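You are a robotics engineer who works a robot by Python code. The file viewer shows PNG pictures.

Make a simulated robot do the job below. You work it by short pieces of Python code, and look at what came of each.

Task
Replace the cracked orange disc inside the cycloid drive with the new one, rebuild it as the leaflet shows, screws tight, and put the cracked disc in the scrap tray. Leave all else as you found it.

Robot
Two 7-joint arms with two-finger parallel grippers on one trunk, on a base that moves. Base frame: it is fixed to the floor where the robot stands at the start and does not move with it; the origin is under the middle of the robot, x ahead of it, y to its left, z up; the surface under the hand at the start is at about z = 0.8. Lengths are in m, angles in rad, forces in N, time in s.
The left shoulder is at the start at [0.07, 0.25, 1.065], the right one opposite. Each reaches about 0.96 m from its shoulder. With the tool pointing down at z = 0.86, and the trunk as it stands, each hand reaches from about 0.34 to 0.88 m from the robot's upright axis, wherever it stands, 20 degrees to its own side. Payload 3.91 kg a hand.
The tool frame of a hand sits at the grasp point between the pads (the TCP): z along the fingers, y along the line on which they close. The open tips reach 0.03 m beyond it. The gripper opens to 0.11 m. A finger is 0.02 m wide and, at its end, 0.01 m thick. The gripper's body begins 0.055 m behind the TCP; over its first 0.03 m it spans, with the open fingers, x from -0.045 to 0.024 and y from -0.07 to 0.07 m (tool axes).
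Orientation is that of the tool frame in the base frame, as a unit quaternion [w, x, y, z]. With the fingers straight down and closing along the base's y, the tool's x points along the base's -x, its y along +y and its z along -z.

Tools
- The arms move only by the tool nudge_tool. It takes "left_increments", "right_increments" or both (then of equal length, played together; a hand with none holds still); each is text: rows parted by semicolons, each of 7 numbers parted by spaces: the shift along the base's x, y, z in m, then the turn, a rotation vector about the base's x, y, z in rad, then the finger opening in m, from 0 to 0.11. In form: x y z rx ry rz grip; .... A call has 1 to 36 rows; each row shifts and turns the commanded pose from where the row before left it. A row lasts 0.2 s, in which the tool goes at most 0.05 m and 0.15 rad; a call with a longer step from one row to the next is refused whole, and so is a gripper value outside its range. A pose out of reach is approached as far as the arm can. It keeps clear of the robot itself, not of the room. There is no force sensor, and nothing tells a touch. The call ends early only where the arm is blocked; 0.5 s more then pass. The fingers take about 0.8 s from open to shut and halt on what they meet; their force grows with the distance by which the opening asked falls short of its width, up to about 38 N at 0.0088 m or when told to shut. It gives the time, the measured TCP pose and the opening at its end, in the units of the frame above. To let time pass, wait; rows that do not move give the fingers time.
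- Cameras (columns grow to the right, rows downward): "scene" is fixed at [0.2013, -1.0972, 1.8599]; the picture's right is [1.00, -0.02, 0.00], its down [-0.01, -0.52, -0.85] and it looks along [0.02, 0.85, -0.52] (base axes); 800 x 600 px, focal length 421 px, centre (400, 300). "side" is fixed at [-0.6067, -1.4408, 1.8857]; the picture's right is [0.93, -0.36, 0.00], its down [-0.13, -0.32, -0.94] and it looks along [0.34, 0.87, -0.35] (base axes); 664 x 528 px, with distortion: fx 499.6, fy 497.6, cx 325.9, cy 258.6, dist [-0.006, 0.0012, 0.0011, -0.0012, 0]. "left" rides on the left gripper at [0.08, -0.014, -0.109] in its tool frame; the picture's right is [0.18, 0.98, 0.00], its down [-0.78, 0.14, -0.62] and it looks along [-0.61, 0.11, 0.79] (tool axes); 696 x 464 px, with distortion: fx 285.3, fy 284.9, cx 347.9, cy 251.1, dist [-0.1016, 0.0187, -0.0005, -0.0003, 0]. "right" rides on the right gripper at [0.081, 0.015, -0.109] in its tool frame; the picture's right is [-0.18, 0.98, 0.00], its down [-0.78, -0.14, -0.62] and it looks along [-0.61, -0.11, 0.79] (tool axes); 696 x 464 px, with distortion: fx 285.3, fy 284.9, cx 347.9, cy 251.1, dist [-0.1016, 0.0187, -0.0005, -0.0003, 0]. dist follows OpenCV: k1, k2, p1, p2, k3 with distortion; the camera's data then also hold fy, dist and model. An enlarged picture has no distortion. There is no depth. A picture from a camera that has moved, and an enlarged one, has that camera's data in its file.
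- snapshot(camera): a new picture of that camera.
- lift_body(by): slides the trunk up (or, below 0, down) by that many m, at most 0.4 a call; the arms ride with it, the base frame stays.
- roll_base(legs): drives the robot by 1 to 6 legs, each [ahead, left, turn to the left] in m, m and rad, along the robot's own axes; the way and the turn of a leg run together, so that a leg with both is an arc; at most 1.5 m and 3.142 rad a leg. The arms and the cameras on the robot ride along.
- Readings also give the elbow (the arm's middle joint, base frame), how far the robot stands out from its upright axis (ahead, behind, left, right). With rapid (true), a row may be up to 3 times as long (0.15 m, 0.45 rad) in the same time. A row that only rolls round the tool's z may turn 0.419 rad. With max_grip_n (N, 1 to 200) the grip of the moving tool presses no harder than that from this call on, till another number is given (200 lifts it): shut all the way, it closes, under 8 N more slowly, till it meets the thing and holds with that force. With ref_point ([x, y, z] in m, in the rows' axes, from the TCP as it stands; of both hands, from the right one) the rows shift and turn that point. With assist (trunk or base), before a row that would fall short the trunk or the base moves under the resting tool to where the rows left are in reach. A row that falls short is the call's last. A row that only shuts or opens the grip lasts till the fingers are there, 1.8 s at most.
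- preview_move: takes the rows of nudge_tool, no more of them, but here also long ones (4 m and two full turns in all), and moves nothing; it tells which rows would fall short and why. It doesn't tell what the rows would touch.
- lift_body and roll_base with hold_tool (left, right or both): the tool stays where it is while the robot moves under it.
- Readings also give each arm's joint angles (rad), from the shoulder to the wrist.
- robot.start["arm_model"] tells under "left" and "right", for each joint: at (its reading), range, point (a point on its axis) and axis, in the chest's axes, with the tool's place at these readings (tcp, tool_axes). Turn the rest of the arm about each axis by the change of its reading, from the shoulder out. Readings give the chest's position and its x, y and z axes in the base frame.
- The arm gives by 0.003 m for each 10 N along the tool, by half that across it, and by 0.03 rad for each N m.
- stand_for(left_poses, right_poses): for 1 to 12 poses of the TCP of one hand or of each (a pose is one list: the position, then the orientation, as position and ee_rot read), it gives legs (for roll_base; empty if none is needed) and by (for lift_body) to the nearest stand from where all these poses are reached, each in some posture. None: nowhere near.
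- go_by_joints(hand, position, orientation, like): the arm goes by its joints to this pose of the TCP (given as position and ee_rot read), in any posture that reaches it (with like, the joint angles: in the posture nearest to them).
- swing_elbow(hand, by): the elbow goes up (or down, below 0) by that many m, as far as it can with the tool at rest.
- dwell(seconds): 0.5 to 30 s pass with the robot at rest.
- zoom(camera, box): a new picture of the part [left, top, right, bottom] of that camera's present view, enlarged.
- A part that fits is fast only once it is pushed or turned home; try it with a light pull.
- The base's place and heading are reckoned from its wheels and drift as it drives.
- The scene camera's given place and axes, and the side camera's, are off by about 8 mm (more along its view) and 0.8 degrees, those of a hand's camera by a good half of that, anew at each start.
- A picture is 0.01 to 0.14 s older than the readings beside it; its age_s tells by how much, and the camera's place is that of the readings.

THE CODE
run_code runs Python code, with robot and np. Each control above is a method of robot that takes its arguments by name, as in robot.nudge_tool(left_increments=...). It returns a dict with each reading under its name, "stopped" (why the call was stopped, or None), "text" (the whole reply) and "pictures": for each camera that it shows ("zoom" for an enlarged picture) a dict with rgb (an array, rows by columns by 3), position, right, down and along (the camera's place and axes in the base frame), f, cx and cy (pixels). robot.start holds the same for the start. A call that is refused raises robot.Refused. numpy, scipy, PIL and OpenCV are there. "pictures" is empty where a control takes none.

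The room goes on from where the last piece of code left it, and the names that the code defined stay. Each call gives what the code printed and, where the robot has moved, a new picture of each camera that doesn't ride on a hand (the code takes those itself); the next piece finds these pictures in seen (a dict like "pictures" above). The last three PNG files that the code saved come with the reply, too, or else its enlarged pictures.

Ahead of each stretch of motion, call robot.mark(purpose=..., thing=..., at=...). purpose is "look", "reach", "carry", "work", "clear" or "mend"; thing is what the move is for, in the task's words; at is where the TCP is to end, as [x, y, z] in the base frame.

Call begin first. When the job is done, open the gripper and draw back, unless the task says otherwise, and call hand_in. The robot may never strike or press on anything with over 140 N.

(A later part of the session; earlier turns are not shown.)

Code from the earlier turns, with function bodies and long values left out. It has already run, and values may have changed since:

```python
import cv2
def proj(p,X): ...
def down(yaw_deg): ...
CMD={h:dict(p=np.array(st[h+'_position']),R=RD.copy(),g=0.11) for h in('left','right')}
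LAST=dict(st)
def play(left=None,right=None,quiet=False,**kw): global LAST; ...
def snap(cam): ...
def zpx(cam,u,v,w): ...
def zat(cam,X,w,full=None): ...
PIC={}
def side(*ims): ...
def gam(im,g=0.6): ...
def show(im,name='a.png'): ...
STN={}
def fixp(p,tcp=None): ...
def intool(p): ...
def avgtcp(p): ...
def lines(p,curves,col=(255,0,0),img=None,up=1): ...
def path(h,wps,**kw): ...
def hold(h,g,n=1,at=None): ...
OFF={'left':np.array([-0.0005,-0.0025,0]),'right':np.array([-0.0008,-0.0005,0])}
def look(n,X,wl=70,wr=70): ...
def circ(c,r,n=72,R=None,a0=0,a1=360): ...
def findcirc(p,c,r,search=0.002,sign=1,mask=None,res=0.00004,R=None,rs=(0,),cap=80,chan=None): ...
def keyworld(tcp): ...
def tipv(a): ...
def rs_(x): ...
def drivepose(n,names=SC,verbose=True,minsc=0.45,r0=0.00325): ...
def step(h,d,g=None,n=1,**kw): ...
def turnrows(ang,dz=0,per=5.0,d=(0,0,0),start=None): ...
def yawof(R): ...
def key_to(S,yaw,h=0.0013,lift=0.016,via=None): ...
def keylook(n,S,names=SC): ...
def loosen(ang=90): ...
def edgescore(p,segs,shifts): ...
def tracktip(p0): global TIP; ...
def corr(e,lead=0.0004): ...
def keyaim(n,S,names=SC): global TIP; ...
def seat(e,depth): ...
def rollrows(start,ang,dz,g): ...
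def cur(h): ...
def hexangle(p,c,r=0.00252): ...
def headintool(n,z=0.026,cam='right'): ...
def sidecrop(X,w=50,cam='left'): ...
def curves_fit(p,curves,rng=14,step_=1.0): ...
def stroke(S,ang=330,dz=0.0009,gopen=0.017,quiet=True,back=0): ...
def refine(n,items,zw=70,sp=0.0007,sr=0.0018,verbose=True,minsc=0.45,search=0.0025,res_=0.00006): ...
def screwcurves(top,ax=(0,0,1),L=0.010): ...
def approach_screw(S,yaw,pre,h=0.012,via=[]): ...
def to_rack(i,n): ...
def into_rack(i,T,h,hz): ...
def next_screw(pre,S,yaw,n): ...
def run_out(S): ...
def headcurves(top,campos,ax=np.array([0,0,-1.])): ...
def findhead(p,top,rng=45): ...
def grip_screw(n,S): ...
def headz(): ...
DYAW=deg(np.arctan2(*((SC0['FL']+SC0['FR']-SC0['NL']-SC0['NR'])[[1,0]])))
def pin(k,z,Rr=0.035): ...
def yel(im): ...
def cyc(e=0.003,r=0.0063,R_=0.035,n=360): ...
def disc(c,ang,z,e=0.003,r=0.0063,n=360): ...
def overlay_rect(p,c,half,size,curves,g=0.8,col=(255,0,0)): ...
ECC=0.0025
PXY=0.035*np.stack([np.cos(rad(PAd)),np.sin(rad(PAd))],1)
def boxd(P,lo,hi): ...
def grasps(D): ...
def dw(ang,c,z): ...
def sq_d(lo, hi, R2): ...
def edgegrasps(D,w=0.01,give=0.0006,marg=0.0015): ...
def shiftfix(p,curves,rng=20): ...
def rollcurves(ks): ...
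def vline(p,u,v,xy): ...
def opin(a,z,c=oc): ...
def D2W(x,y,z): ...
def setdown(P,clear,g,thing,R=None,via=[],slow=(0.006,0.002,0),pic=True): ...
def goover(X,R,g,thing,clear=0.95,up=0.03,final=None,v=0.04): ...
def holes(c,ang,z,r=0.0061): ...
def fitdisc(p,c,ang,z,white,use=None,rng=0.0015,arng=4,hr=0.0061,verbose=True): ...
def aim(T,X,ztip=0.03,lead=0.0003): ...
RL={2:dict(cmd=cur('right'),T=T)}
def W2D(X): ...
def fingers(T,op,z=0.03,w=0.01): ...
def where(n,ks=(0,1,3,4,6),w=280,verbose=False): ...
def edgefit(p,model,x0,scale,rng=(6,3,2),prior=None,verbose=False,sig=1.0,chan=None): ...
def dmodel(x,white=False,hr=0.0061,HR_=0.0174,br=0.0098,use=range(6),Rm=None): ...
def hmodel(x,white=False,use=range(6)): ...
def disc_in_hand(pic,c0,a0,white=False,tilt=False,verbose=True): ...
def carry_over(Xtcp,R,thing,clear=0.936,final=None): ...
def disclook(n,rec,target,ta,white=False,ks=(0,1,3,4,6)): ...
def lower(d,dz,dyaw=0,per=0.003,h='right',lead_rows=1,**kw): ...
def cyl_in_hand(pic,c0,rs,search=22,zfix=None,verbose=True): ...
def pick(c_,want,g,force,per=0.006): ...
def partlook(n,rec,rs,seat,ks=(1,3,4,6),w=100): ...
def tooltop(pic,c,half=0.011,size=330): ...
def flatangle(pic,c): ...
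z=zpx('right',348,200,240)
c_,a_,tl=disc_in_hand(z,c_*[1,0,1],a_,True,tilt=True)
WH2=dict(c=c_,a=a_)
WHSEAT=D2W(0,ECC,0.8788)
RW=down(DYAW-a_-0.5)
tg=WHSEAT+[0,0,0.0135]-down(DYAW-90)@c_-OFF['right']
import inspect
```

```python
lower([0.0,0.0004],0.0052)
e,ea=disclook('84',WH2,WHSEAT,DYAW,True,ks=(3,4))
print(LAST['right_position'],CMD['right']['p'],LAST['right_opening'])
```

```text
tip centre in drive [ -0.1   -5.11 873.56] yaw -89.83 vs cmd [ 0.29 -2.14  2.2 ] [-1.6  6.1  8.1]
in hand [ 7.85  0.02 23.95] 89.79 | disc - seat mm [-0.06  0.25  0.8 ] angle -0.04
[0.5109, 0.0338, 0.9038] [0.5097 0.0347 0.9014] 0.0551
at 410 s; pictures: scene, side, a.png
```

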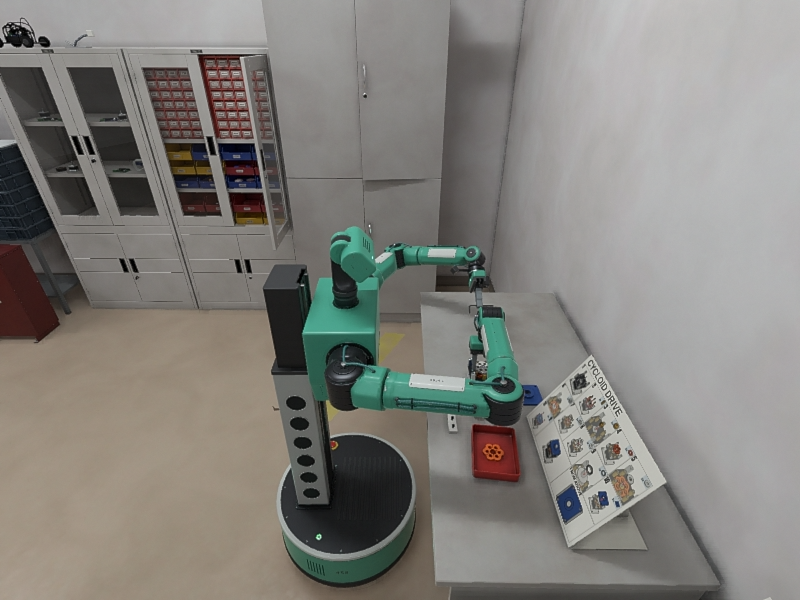

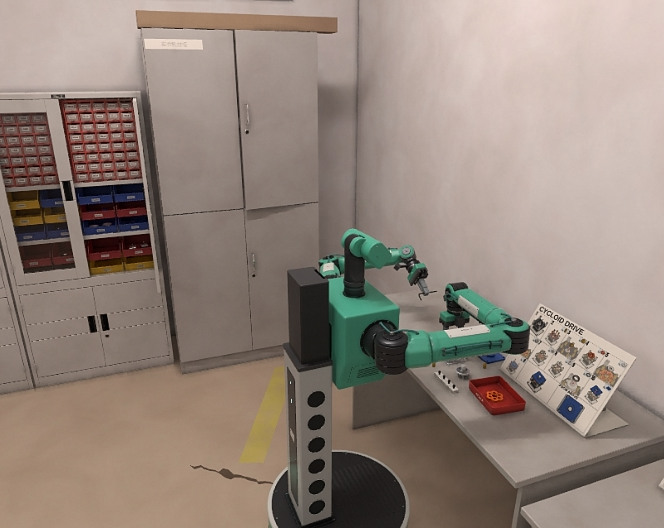

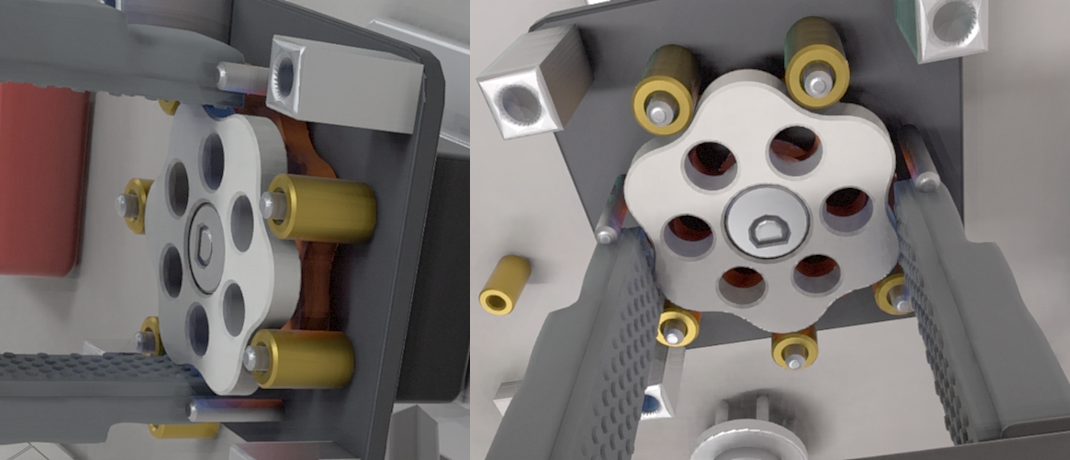

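```python
c=CMD['right']
robot.mark(purpose='clear',thing='white disc',at=list(c['p']+[0,0,0.03]))
play(right=[(c['p']-[0,0,0.0006],c['R'],0),(c['p']-[0,0,0.0006],c['R'],0.064)]+[(c['p']-[0,0,0.0006],c['R'],0.064)],quiet=True)
e,ea=disclook('85',WH2,WHSEAT,DYAW,True,ks=(3,4))
print(LAST['right_position'],CMD['right']['p'],LAST['right_opening'])
for k in (2,5):
    print(k,{a:(b if a in('cmd','T','c','c3') else type(b)) for a,b in RL[k].items()})
    print(RL[k]['set']['cmd'],RL[k]['set']['T'])
print(PXY)
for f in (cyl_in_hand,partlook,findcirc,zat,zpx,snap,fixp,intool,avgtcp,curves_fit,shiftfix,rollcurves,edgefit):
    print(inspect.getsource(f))
```

```text
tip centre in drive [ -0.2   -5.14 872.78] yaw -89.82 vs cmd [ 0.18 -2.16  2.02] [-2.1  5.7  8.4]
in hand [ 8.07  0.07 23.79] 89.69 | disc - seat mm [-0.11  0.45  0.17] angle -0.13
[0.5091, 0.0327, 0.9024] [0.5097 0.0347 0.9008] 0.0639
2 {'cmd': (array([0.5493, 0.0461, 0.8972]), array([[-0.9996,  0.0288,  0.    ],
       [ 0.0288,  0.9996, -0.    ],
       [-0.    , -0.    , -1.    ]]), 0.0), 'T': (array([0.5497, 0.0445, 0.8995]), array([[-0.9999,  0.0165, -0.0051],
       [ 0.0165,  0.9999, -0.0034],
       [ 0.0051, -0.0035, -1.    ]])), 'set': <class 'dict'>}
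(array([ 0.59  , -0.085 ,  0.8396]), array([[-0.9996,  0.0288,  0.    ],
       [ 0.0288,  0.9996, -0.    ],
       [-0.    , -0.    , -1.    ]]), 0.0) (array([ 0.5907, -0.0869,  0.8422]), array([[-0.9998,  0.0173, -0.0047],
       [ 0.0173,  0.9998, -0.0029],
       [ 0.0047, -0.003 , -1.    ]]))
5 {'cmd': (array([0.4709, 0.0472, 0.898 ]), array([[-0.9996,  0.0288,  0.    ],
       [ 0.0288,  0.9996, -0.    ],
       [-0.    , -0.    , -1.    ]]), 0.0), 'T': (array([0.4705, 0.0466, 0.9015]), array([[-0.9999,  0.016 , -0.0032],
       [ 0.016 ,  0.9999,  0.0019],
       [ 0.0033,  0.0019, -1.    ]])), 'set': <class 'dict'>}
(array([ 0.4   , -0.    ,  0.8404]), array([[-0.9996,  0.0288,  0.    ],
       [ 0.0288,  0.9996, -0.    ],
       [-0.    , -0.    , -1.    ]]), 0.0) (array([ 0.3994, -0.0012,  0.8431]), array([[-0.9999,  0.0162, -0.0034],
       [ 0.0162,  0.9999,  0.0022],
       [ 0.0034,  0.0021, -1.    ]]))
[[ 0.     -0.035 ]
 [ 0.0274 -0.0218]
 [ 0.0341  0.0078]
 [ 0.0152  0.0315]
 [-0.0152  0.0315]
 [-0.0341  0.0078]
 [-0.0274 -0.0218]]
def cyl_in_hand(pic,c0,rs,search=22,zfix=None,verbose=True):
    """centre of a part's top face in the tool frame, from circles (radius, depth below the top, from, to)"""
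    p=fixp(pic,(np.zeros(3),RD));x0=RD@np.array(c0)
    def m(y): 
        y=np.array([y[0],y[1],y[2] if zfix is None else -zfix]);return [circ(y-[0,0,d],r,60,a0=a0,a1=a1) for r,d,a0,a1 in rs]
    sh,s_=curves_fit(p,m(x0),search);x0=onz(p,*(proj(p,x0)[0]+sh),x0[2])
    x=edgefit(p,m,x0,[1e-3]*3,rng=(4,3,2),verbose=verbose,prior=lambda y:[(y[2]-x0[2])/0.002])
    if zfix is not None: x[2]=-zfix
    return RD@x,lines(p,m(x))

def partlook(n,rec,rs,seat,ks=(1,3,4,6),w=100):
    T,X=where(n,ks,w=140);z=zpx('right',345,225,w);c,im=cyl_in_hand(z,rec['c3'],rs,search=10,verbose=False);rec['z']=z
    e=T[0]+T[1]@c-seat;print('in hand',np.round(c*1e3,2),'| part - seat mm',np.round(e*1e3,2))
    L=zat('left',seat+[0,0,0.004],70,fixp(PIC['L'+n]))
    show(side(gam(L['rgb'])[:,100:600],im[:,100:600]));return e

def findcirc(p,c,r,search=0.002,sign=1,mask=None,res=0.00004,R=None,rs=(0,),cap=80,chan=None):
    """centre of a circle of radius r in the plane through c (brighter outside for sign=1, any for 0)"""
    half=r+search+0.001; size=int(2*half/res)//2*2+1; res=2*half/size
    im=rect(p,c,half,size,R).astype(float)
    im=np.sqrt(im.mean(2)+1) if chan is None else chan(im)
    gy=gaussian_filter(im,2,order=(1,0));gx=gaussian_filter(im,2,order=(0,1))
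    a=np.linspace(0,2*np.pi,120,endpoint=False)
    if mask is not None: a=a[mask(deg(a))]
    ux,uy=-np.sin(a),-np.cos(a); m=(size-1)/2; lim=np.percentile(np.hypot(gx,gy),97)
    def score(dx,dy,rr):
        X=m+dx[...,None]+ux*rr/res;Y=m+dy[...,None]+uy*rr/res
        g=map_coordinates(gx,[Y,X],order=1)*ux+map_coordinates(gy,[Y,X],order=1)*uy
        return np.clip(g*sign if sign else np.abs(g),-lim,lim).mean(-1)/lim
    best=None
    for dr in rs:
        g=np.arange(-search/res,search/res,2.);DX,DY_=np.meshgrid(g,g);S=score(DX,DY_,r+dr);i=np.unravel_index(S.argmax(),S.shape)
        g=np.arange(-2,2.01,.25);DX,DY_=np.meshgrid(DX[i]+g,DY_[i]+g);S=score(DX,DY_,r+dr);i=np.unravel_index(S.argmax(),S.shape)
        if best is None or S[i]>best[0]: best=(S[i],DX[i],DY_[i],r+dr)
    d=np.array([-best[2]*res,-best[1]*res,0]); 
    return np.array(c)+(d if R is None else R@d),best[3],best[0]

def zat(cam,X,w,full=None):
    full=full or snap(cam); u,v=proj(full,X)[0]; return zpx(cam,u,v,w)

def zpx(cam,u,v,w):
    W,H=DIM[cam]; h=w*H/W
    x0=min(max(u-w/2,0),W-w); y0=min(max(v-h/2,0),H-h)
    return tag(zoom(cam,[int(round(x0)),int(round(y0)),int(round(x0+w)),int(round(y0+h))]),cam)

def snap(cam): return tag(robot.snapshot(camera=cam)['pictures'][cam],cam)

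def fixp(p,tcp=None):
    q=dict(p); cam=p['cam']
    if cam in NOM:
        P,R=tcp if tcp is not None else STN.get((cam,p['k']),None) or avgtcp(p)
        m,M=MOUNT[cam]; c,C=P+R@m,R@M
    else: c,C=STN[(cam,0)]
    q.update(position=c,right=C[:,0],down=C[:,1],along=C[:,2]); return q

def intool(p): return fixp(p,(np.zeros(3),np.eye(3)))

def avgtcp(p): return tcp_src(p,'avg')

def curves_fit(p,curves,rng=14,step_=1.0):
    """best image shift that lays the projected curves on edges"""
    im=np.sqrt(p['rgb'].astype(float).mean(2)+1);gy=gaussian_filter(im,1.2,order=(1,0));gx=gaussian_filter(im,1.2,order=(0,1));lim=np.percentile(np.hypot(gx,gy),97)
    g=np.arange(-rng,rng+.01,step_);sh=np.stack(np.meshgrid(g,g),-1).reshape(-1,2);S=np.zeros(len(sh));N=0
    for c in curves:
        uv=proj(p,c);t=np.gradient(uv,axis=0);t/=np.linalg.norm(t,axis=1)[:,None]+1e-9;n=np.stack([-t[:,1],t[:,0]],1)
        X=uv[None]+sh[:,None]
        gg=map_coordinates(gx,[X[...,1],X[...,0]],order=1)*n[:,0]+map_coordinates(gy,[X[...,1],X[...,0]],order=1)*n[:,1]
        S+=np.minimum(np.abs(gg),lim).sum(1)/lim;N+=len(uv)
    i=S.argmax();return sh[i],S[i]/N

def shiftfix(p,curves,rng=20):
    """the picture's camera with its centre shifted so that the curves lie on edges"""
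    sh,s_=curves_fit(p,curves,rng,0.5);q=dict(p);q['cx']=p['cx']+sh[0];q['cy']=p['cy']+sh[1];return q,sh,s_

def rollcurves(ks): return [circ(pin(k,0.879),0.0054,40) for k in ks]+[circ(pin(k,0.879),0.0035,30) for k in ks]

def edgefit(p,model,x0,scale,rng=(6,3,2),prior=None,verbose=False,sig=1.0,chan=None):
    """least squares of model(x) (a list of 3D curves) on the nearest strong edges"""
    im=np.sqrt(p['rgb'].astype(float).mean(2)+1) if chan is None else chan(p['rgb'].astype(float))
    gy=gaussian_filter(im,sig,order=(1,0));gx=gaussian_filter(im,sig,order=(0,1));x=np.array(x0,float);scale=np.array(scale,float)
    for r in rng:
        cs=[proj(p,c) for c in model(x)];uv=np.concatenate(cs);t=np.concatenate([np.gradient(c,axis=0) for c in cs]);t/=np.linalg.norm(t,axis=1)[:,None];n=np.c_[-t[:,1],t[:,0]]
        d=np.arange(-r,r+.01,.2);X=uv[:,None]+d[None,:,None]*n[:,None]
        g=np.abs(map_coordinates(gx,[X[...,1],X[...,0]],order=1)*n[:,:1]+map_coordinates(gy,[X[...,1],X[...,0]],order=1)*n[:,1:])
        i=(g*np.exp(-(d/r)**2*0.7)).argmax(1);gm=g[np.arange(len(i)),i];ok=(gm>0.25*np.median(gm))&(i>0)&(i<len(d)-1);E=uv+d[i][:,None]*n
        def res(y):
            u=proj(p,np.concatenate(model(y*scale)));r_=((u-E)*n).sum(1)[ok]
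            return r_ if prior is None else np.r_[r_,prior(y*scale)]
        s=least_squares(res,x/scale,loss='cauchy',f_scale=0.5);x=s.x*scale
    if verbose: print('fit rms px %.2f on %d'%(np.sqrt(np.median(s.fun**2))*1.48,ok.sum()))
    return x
at 411 s; pictures: scene, side, a.png
```

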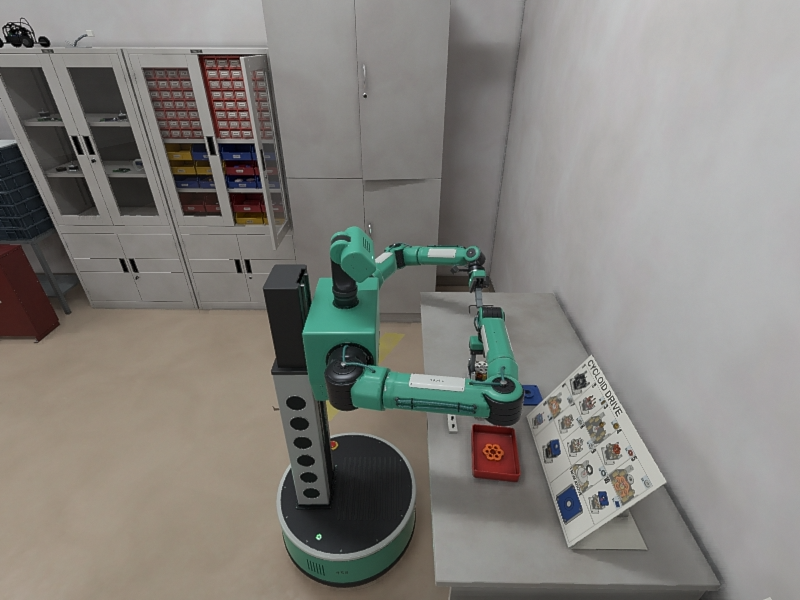

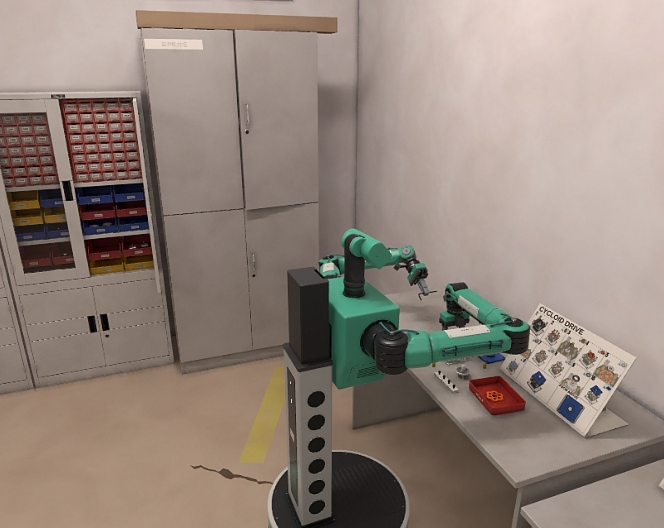

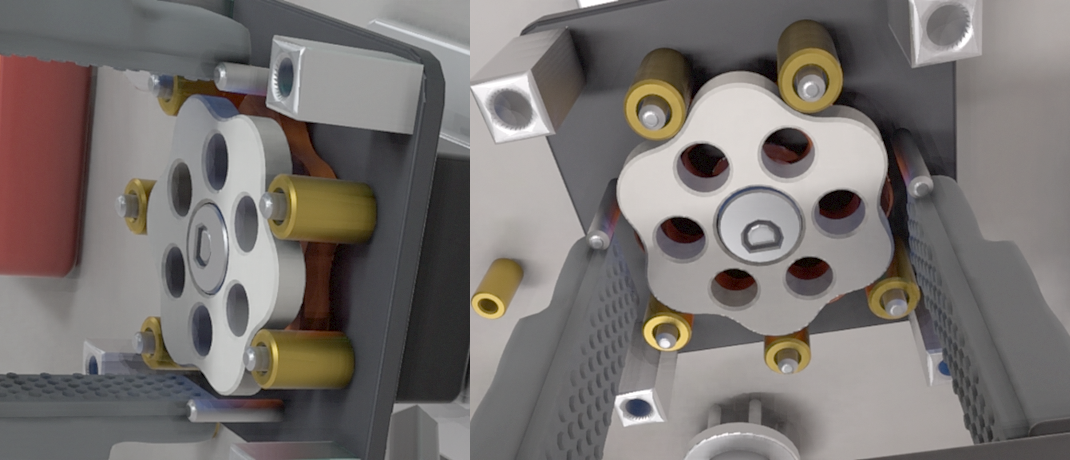

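```python
P5,R0_,_=RL[5]['set']['cmd']
goover(P5+[0,0,0.004],R0_,0.024,'roller',clear=0.936,up=0.022,final=P5)
f=snap('right');T=avgtcp(f);print(T[0]-RL[5]['set']['T'][0])
z=zpx('right',345,225,120)
def roll_in_hand(z,c0,verbose=True,zfix=None,search=14):
    return cyl_in_hand(z,c0,[(0.0056,0,0,360),(0.0033,0,0,360)],search=search,verbose=verbose,zfix=zfix)
c,im=roll_in_hand(z,[-0.0057,0,T[0][2]-0.8215],search=25);print(c*1e3,T[0]+T[1]@c)
show(side(im,RL[5]['set']['pic']['rgb']))
```

```text
right t=415.5 pos [ 0.4019 -0.0018  0.847 ] err mm [ 1.9 -1.8  2.6] rot mrad [-2. -2. 11.] open 0.0237 q [1.501, 0.351, -1.59, 2.122, -1.655, 1.571, -1.351]
[0.0011 0.0001 0.004 ]
fit rms px 0.65 on 93
[-5.4598 -0.7302 26.0748] [ 0.406  -0.002   0.8211]
at 415 s; pictures: scene, side, a.png
```

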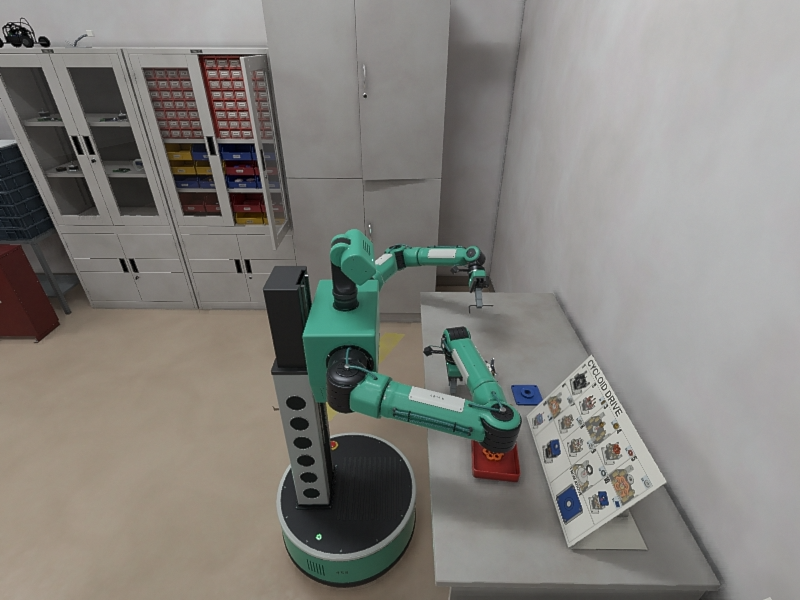

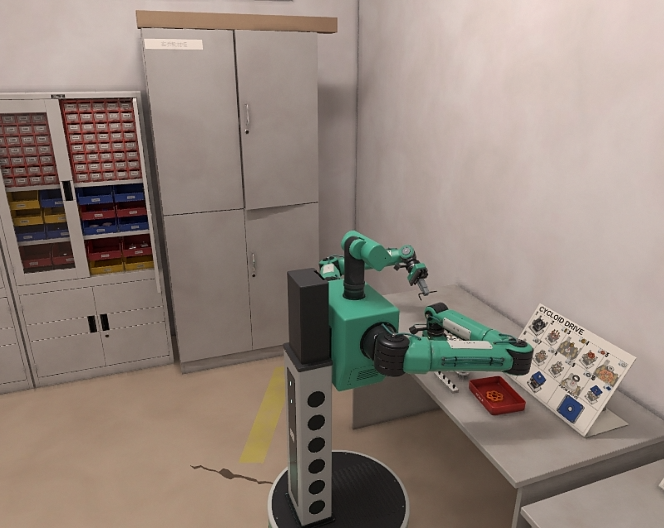

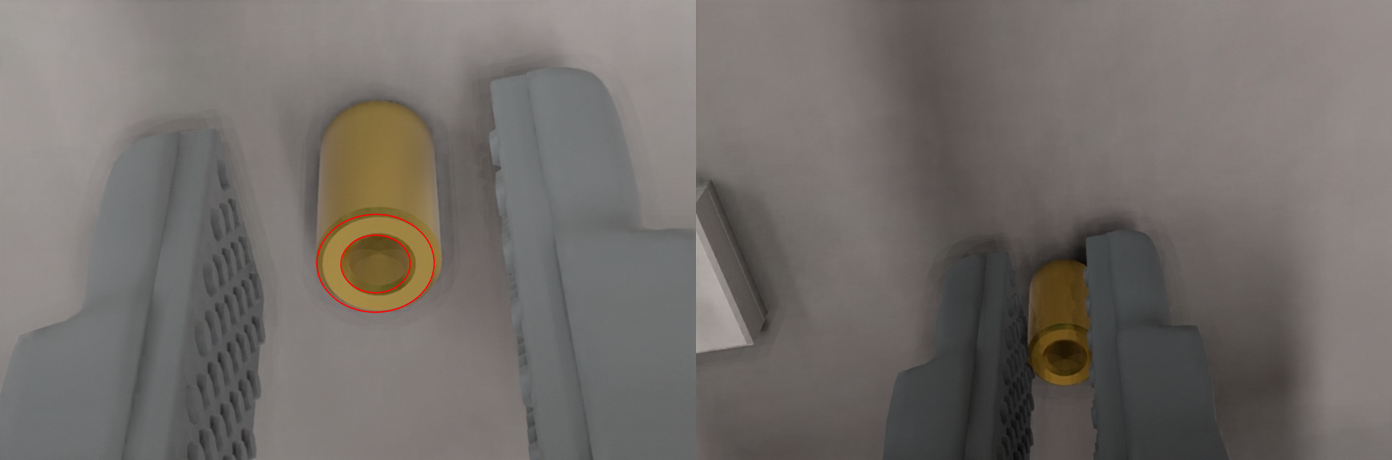

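```python
def roll_in_hand(z,c0,verbose=True,zfix=None,search=14):
    return cyl_in_hand(z,c0,[(0.0054,0,0,360),(0.0035,0,0,360)],search=search,verbose=verbose,zfix=zfix)
c,im=roll_in_hand(z,c,zfix=T[0][2]-0.8215);print(c*1e3)
want=np.array([-0.0057,0,0.0222]);d=T[1]@(c-want);tgt=CMD['right']['p']+d
robot.mark(purpose='reach',thing='roller',at=list(tgt))
play(right=[(tgt,R0_,0.024),(tgt,R0_,0)],max_grip_n=15)
T=avgtcp(snap('right'));z=zpx('right',345,225,120)
c5,im=roll_in_hand(z,want,zfix=T[0][2]-0.8215);print(c5*1e3,LAST['right_opening'])
show(im)
```

```text
fit rms px 0.54 on 120
[-5.2685 -0.4103 25.6194]
right t=416.5 pos [ 0.3996 -0.002   0.8457] err mm [ 0.  -1.6  4.8] rot mrad [-6.  0. 11.] open 0.0109 q [1.497, 0.351, -1.593, 2.122, -1.655, 1.571, -1.351]
fit rms px 0.59 on 106
[-6.2353 -0.1931 24.06  ] 0.0109
at 417 s; pictures: scene, side, a.png
```

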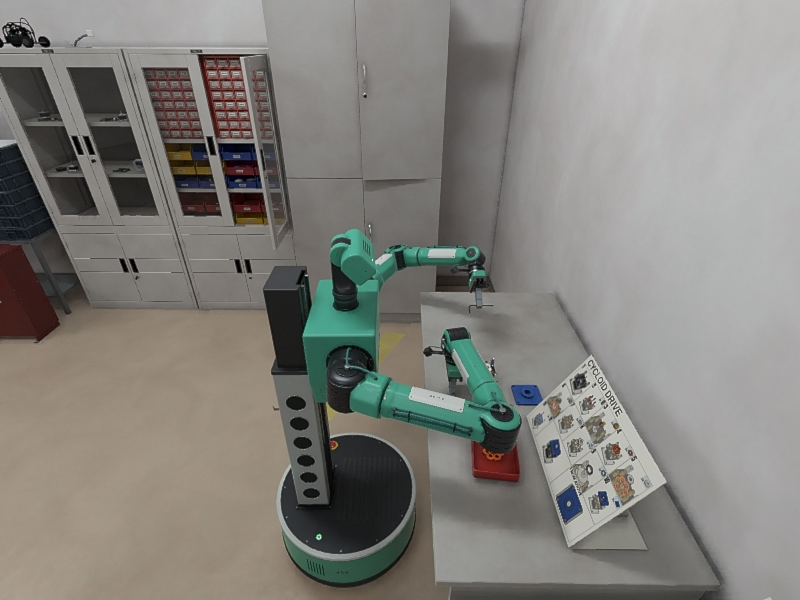

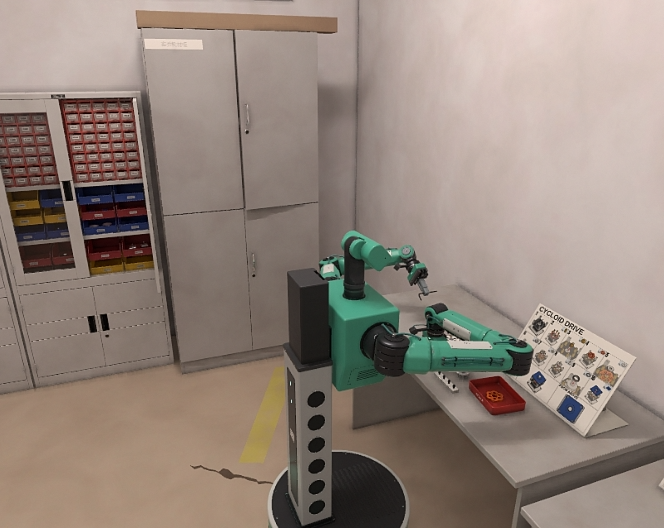

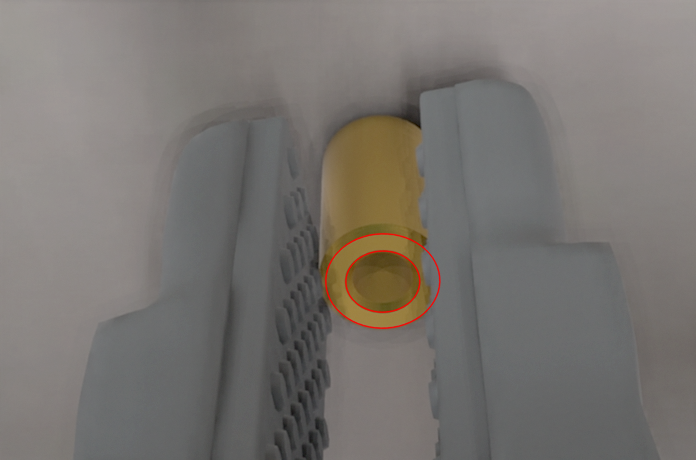

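```python
def over_pin(k,c,gap=0.004):
    T0=RL[k]['T'];off=T0[0]-RL[k]['cmd'][0]
    top=pin(k,0.8825+gap+0.021)
    return top-T0[1]@c-OFF['right']
X=over_pin(5,c5);print(X,OFF['right'])
carry_over(X,R0_,'roller',clear=0.94,final=X-[0,0,0.0285])
def rollook(n,k,c0,ks):
    T,_=where(n,ks,w=140);z=zpx('right',345,225,110);c,im=roll_in_hand(z,c0,verbose=False,search=10)
    top=T[0]+T[1]@c;bot=top+T[1]@[0,0,0.021]
    print('in hand',np.round(c*1e3,2),'top-seat',np.round((top-pin(k,0.879))*1e3,2),'bottom-pin tip',np.round((bot-pin(k,0.8825))*1e3,2))
    L=zat('left',pin(k,0.885),60,fixp(PIC['L'+n]));PIC['L'+n+'p']=L;PIC['R'+n+'p']=z
    Lf=fixp(L)
    show(side(lines(Lf,[circ(bot,0.006,40),circ(pin(k,0.8815),0.0025,20)])[:,50:650],im[:,50:650]));return c,top-pin(k,0.879),bot-pin(k,0.8825)
c5,et,eb=rollook('86',5,c5,(0,1,3,4,6))
```

```text
[0.4695 0.0487 0.9291] [ 0.0005 -0.0021  0.0025]
right t=419.0 pos [0.4708 0.0472 0.9305] err mm [ 1.3 -1.5  1.4] rot mrad [-6.  0. 11.] open 0.0108 q [1.613, 0.23, -1.48, 1.841, -1.506, 1.66, -1.508]
tip centre in drive [-39.06   8.71 901.17] yaw 0.75 vs cmd [ 1.79 -1.09  2.09] [-6.4  1.7 13.1]
in hand [-5.49 -0.07 22.89] top-seat [ 0.59  0.95 29.28] bottom-pin tip [0.55 0.82 4.78]
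at 419 s; pictures: scene, side, a.png
```

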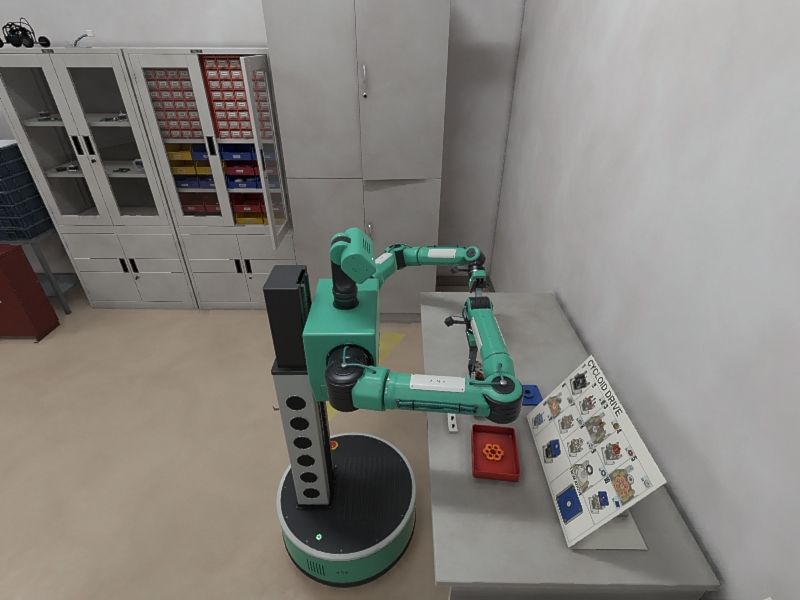

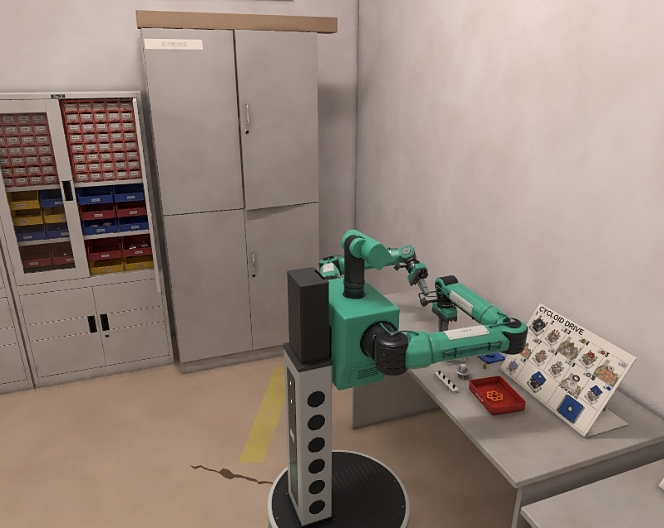

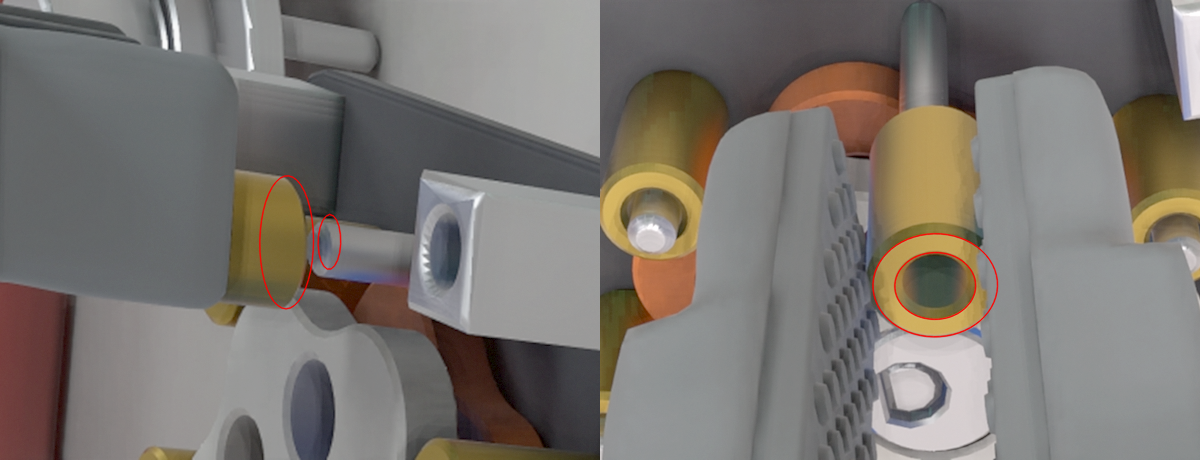

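```python
def vstrip(p,X,half=0.012,res=0.00004):
    """view on the upright plane through X that faces the camera; returns picture, the sideways unit vector"""
    a=X-p['position'];a[2]=0;a/=np.linalg.norm(a);s=np.cross(a,[0,0,1.]);n=int(2*half/res)
    u=(np.arange(n)-n/2)*res;U,V=np.meshgrid(u,-u);P=X+U[...,None]*s+V[...,None]*np.array([0,0,1.])
    uv=proj(p,P.reshape(-1,3)).reshape(n,n,2).astype(np.float32)
    return cv2.remap(p['rgb'],uv[...,0],uv[...,1],cv2.INTER_CUBIC),s,u
def grid(im,u,step=0.002):
    im=np.ascontiguousarray(im.copy())
    for x in np.arange(-0.04,0.0401,step):
        i=int(round((x-u[0])/(u[1]-u[0])))
        if 0<=i<len(u):
            col=(255,0,0) if abs(x)<1e-6 else (0,255,255)
            cv2.line(im,(i,0),(i,12),col,1);cv2.line(im,(i,len(u)-12),(i,len(u)),col,1);cv2.line(im,(0,len(u)-1-i),(10,len(u)-1-i),col,1)
            if abs(x)<1e-6: cv2.line(im,(i,0),(i,len(u)),col,1)
    return im
a,s1,u=vstrip(fixp(PIC['L86p']),pin(5,0.8825));b,s2,u=vstrip(fixp(PIC['R86p'],STN[('right',PIC['R86']['k'])]),pin(5,0.875))
print(s1,s2);show(side(grid(gam(a),u),grid(gam(b),u)))
```

```text
[-0.9962 -0.0872  0.    ] [-0.2038 -0.979   0.    ]
at 419 s; pictures: a.png
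```

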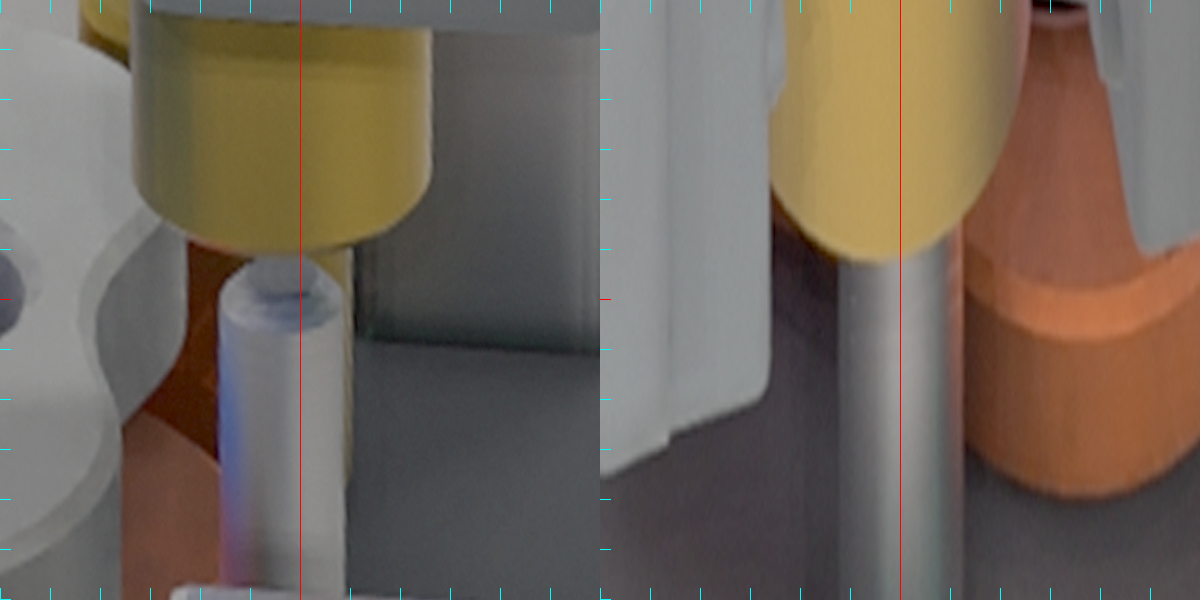

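```python
robot.mark(purpose='carry',thing='roller',at=list(CMD['right']['p']+[-0.0002,-0.0008,-0.029]))
lower([-0.0002,-0.0008],0.011)
c5,et,eb=rollook('87',5,c5,(0,1,3,4,6));print(LAST['right_position'],CMD['right']['p'])
```

```text
tip centre in drive [-39.82   7.81 890.33] yaw 0.63 vs cmd [ 1.19 -1.19  2.25] [-5.8  1.1 10.9]
in hand [-4.8   0.02 21.98] top-seat [-0.89  0.17 19.34] bottom-pin tip [-0.91  0.05 -5.16]
[0.4706, 0.0471, 0.9194] [0.4693 0.0479 0.9181]
at 420 s; pictures: scene, side, a.png
```

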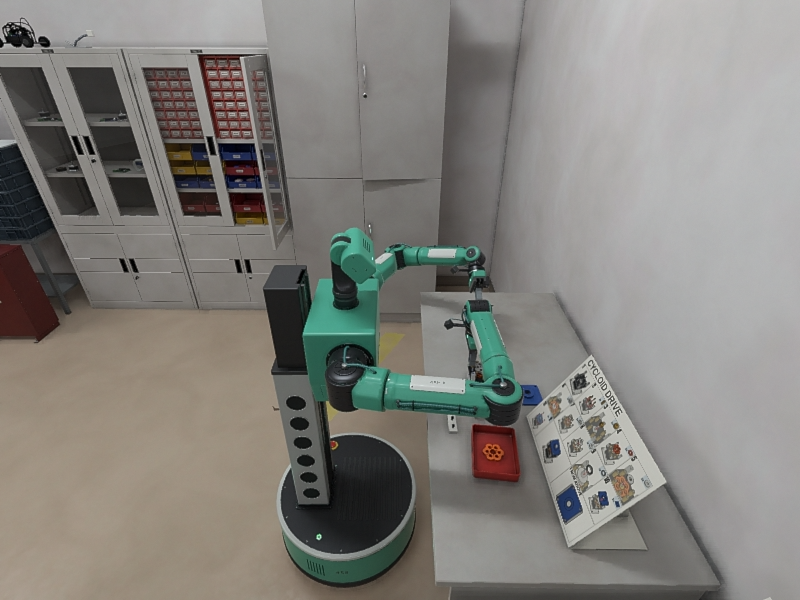

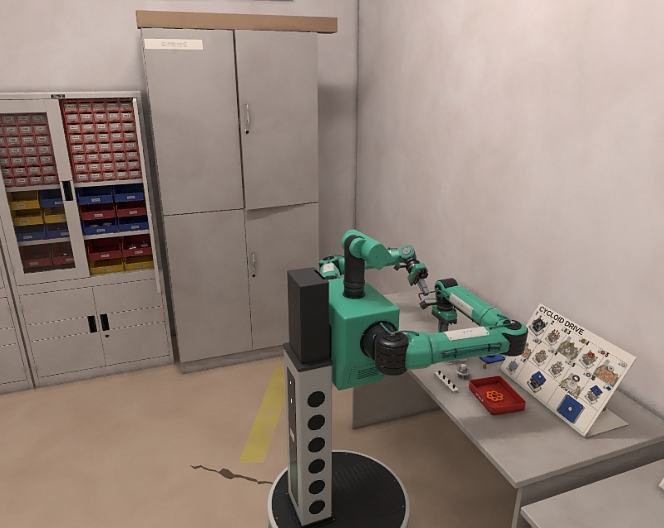

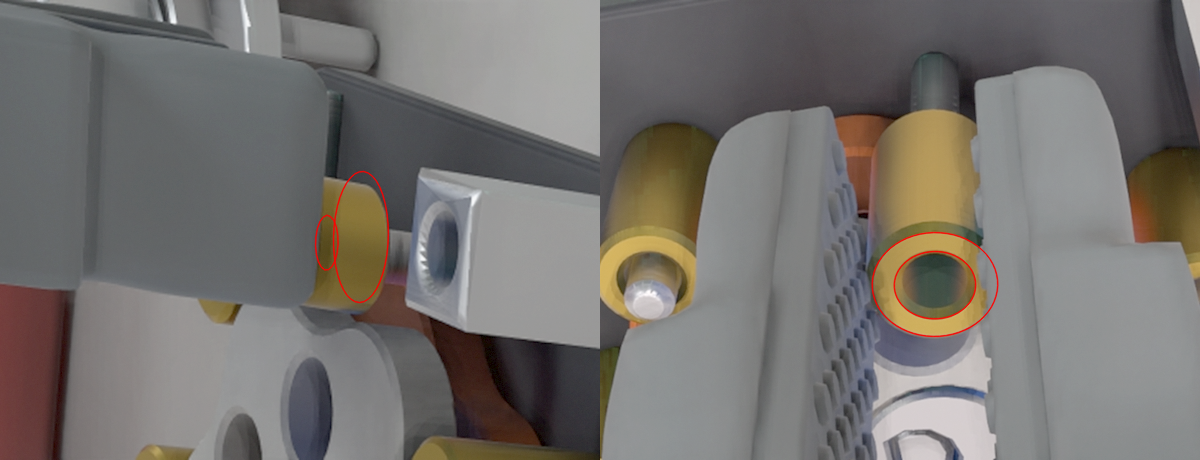

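```python
lower([0,0],0.0178,per=0.0036,lead_rows=0)
c5,et,eb=rollook('88',5,[-0.0055,0,0.0229],(0,1,3,4,6));print(LAST['right_position'],CMD['right']['p'])
```

```text
Traceback (most recent call last):
  File "code118", line 9, in rollook
    T,_=where(n,ks,w=140);z=zpx('right',345,225,110);c,im=roll_in_hand(z,c0,verbose=False,search=10)
        ~~~~~^^^^^^^^^^^^
  File "code79", line 5, in where
    T=refine('R'+n,[ROL[k] for k in ks],zw=60,verbose=verbose);X=W2D(T[0]+T[1]@[0,0,0.03])
  File "code49", line 14, in refine
    s=least_squares(res,np.zeros(6),x_scale=1e-3,loss='soft_l1');T=(P0+s.x[:3],ex(s.x[3:])@R0);STN[(cam,f['k'])]=T
  File "code49", line 13, in res
    return np.r_[np.concatenate([proj(fixp(z,T),X)[0]-uv for z,X,uv in ob_])/1.2,x[:3]/sp,x[3:]/sr]
                 ~~~~~~~~~~~~~~^^^^^^^^^^^^^^^^^^^^^^^^^^^^^^^^^^^^^^^^^^^^^
ValueError: need at least one array to concatenate
at 422 s; pictures: scene, side, 1065_zoom.png, 1066_zoom.png, 1067_zoom.png
```

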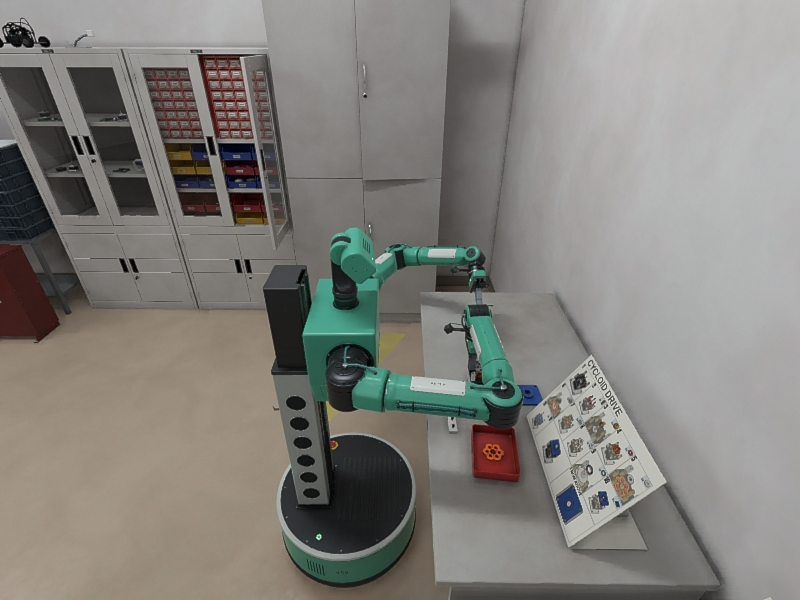

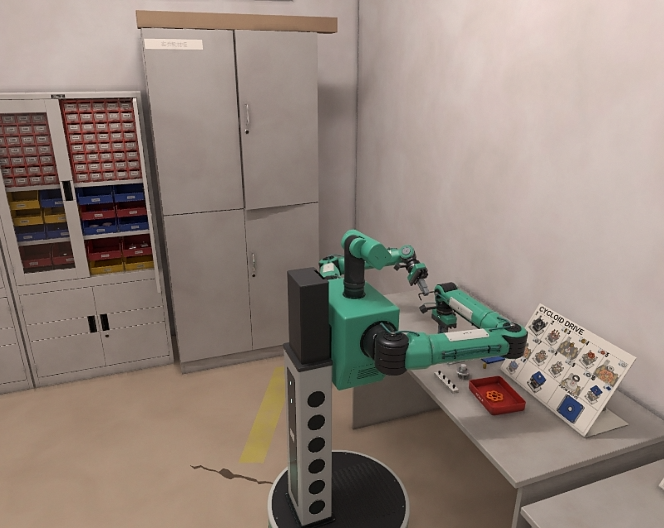

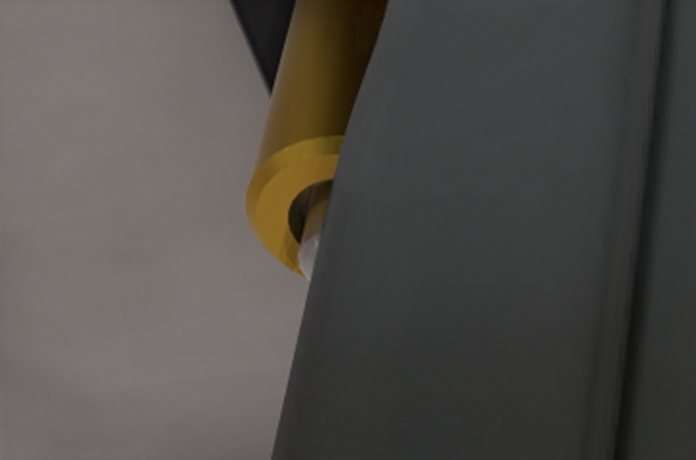

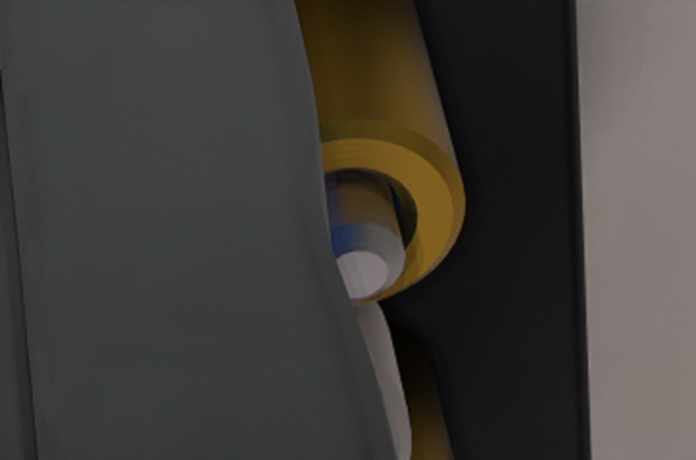

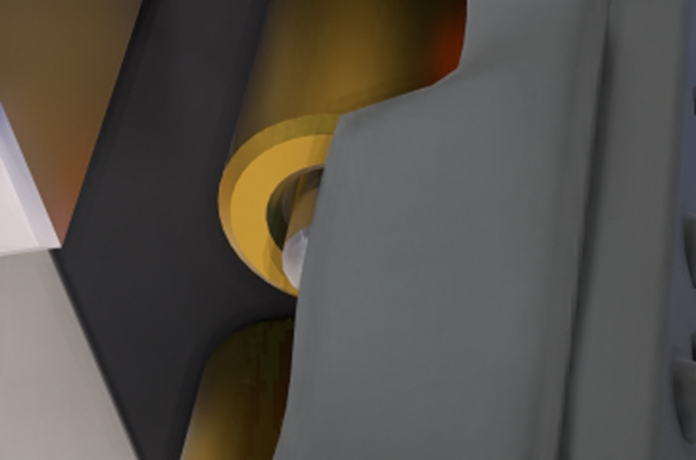

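```python
print(LAST['right_position'],CMD['right']['p'],LAST['right_opening'])
z=zpx('right',345,215,140);T=avgtcp(PIC['R88']);c,im=roll_in_hand(z,[-0.0055,0,0.0229],zfix=0.0229);print(c*1e3,(T[0]+T[1]@c-pin(5,0.879))*1e3)
show(side(gam(zat('left',pin(5,0.88),80,fixp(PIC['L88']))['rgb'])[:,50:650],im[:,50:650]))
```

```text
[0.4703, 0.0468, 0.9025] [0.4693 0.0479 0.9003] 0.0108
fit rms px 0.33 on 100
[-5.4038 -0.0837 22.9   ] [-0.7753  0.0282  0.9196]
at 422 s; pictures: a.png
```

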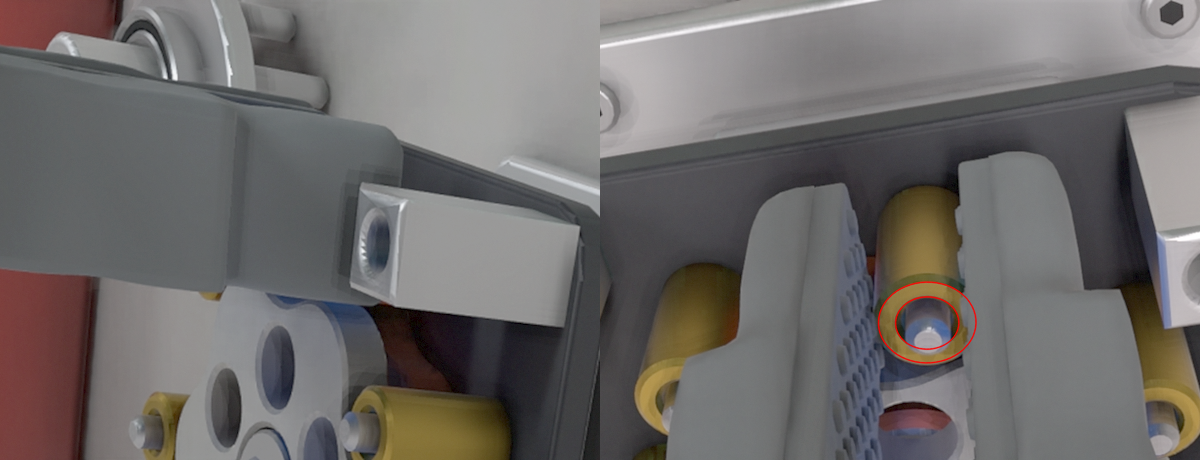

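```python
c=CMD['right'];robot.mark(purpose='clear',thing='roller',at=list(c['p']+[0,0,0.03]))
play(right=[(c['p']-[0,0,0.0007],c['R'],0),(c['p']-[0,0,0.0007],c['R'],0.021)],quiet=True)
za=zpx('right',345,215,140)
P2=RL[2]['set']['cmd'][0]
goover(P2+[0,0,0.003],R0_,0.024,'roller',clear=0.936,up=0.02,final=P2)
f=snap('right');T=avgtcp(f);print(T[0]-RL[2]['set']['T'][0])
z=zpx('right',345,215,120)
c,im=roll_in_hand(z,[0.0052,0,T[0][2]-0.8215],search=25,zfix=T[0][2]-0.8215);print(c*1e3,T[0]+T[1]@c)
show(side(za['rgb'],im))
```

```text
right t=425.2 pos [ 0.5892 -0.0871  0.8454] err mm [-0.8 -2.1  2.8] rot mrad [-8.  2. 11.] open 0.0243 q [1.487, 0.494, -1.531, 1.689, -1.648, 1.585, -1.93]
[-0.0019  0.0001  0.0026]
fit rms px 0.53 on 99
[ 2.8816  0.1087 23.2199] [ 0.5858 -0.0868  0.8215]
at 425 s; pictures: scene, side, a.png
```

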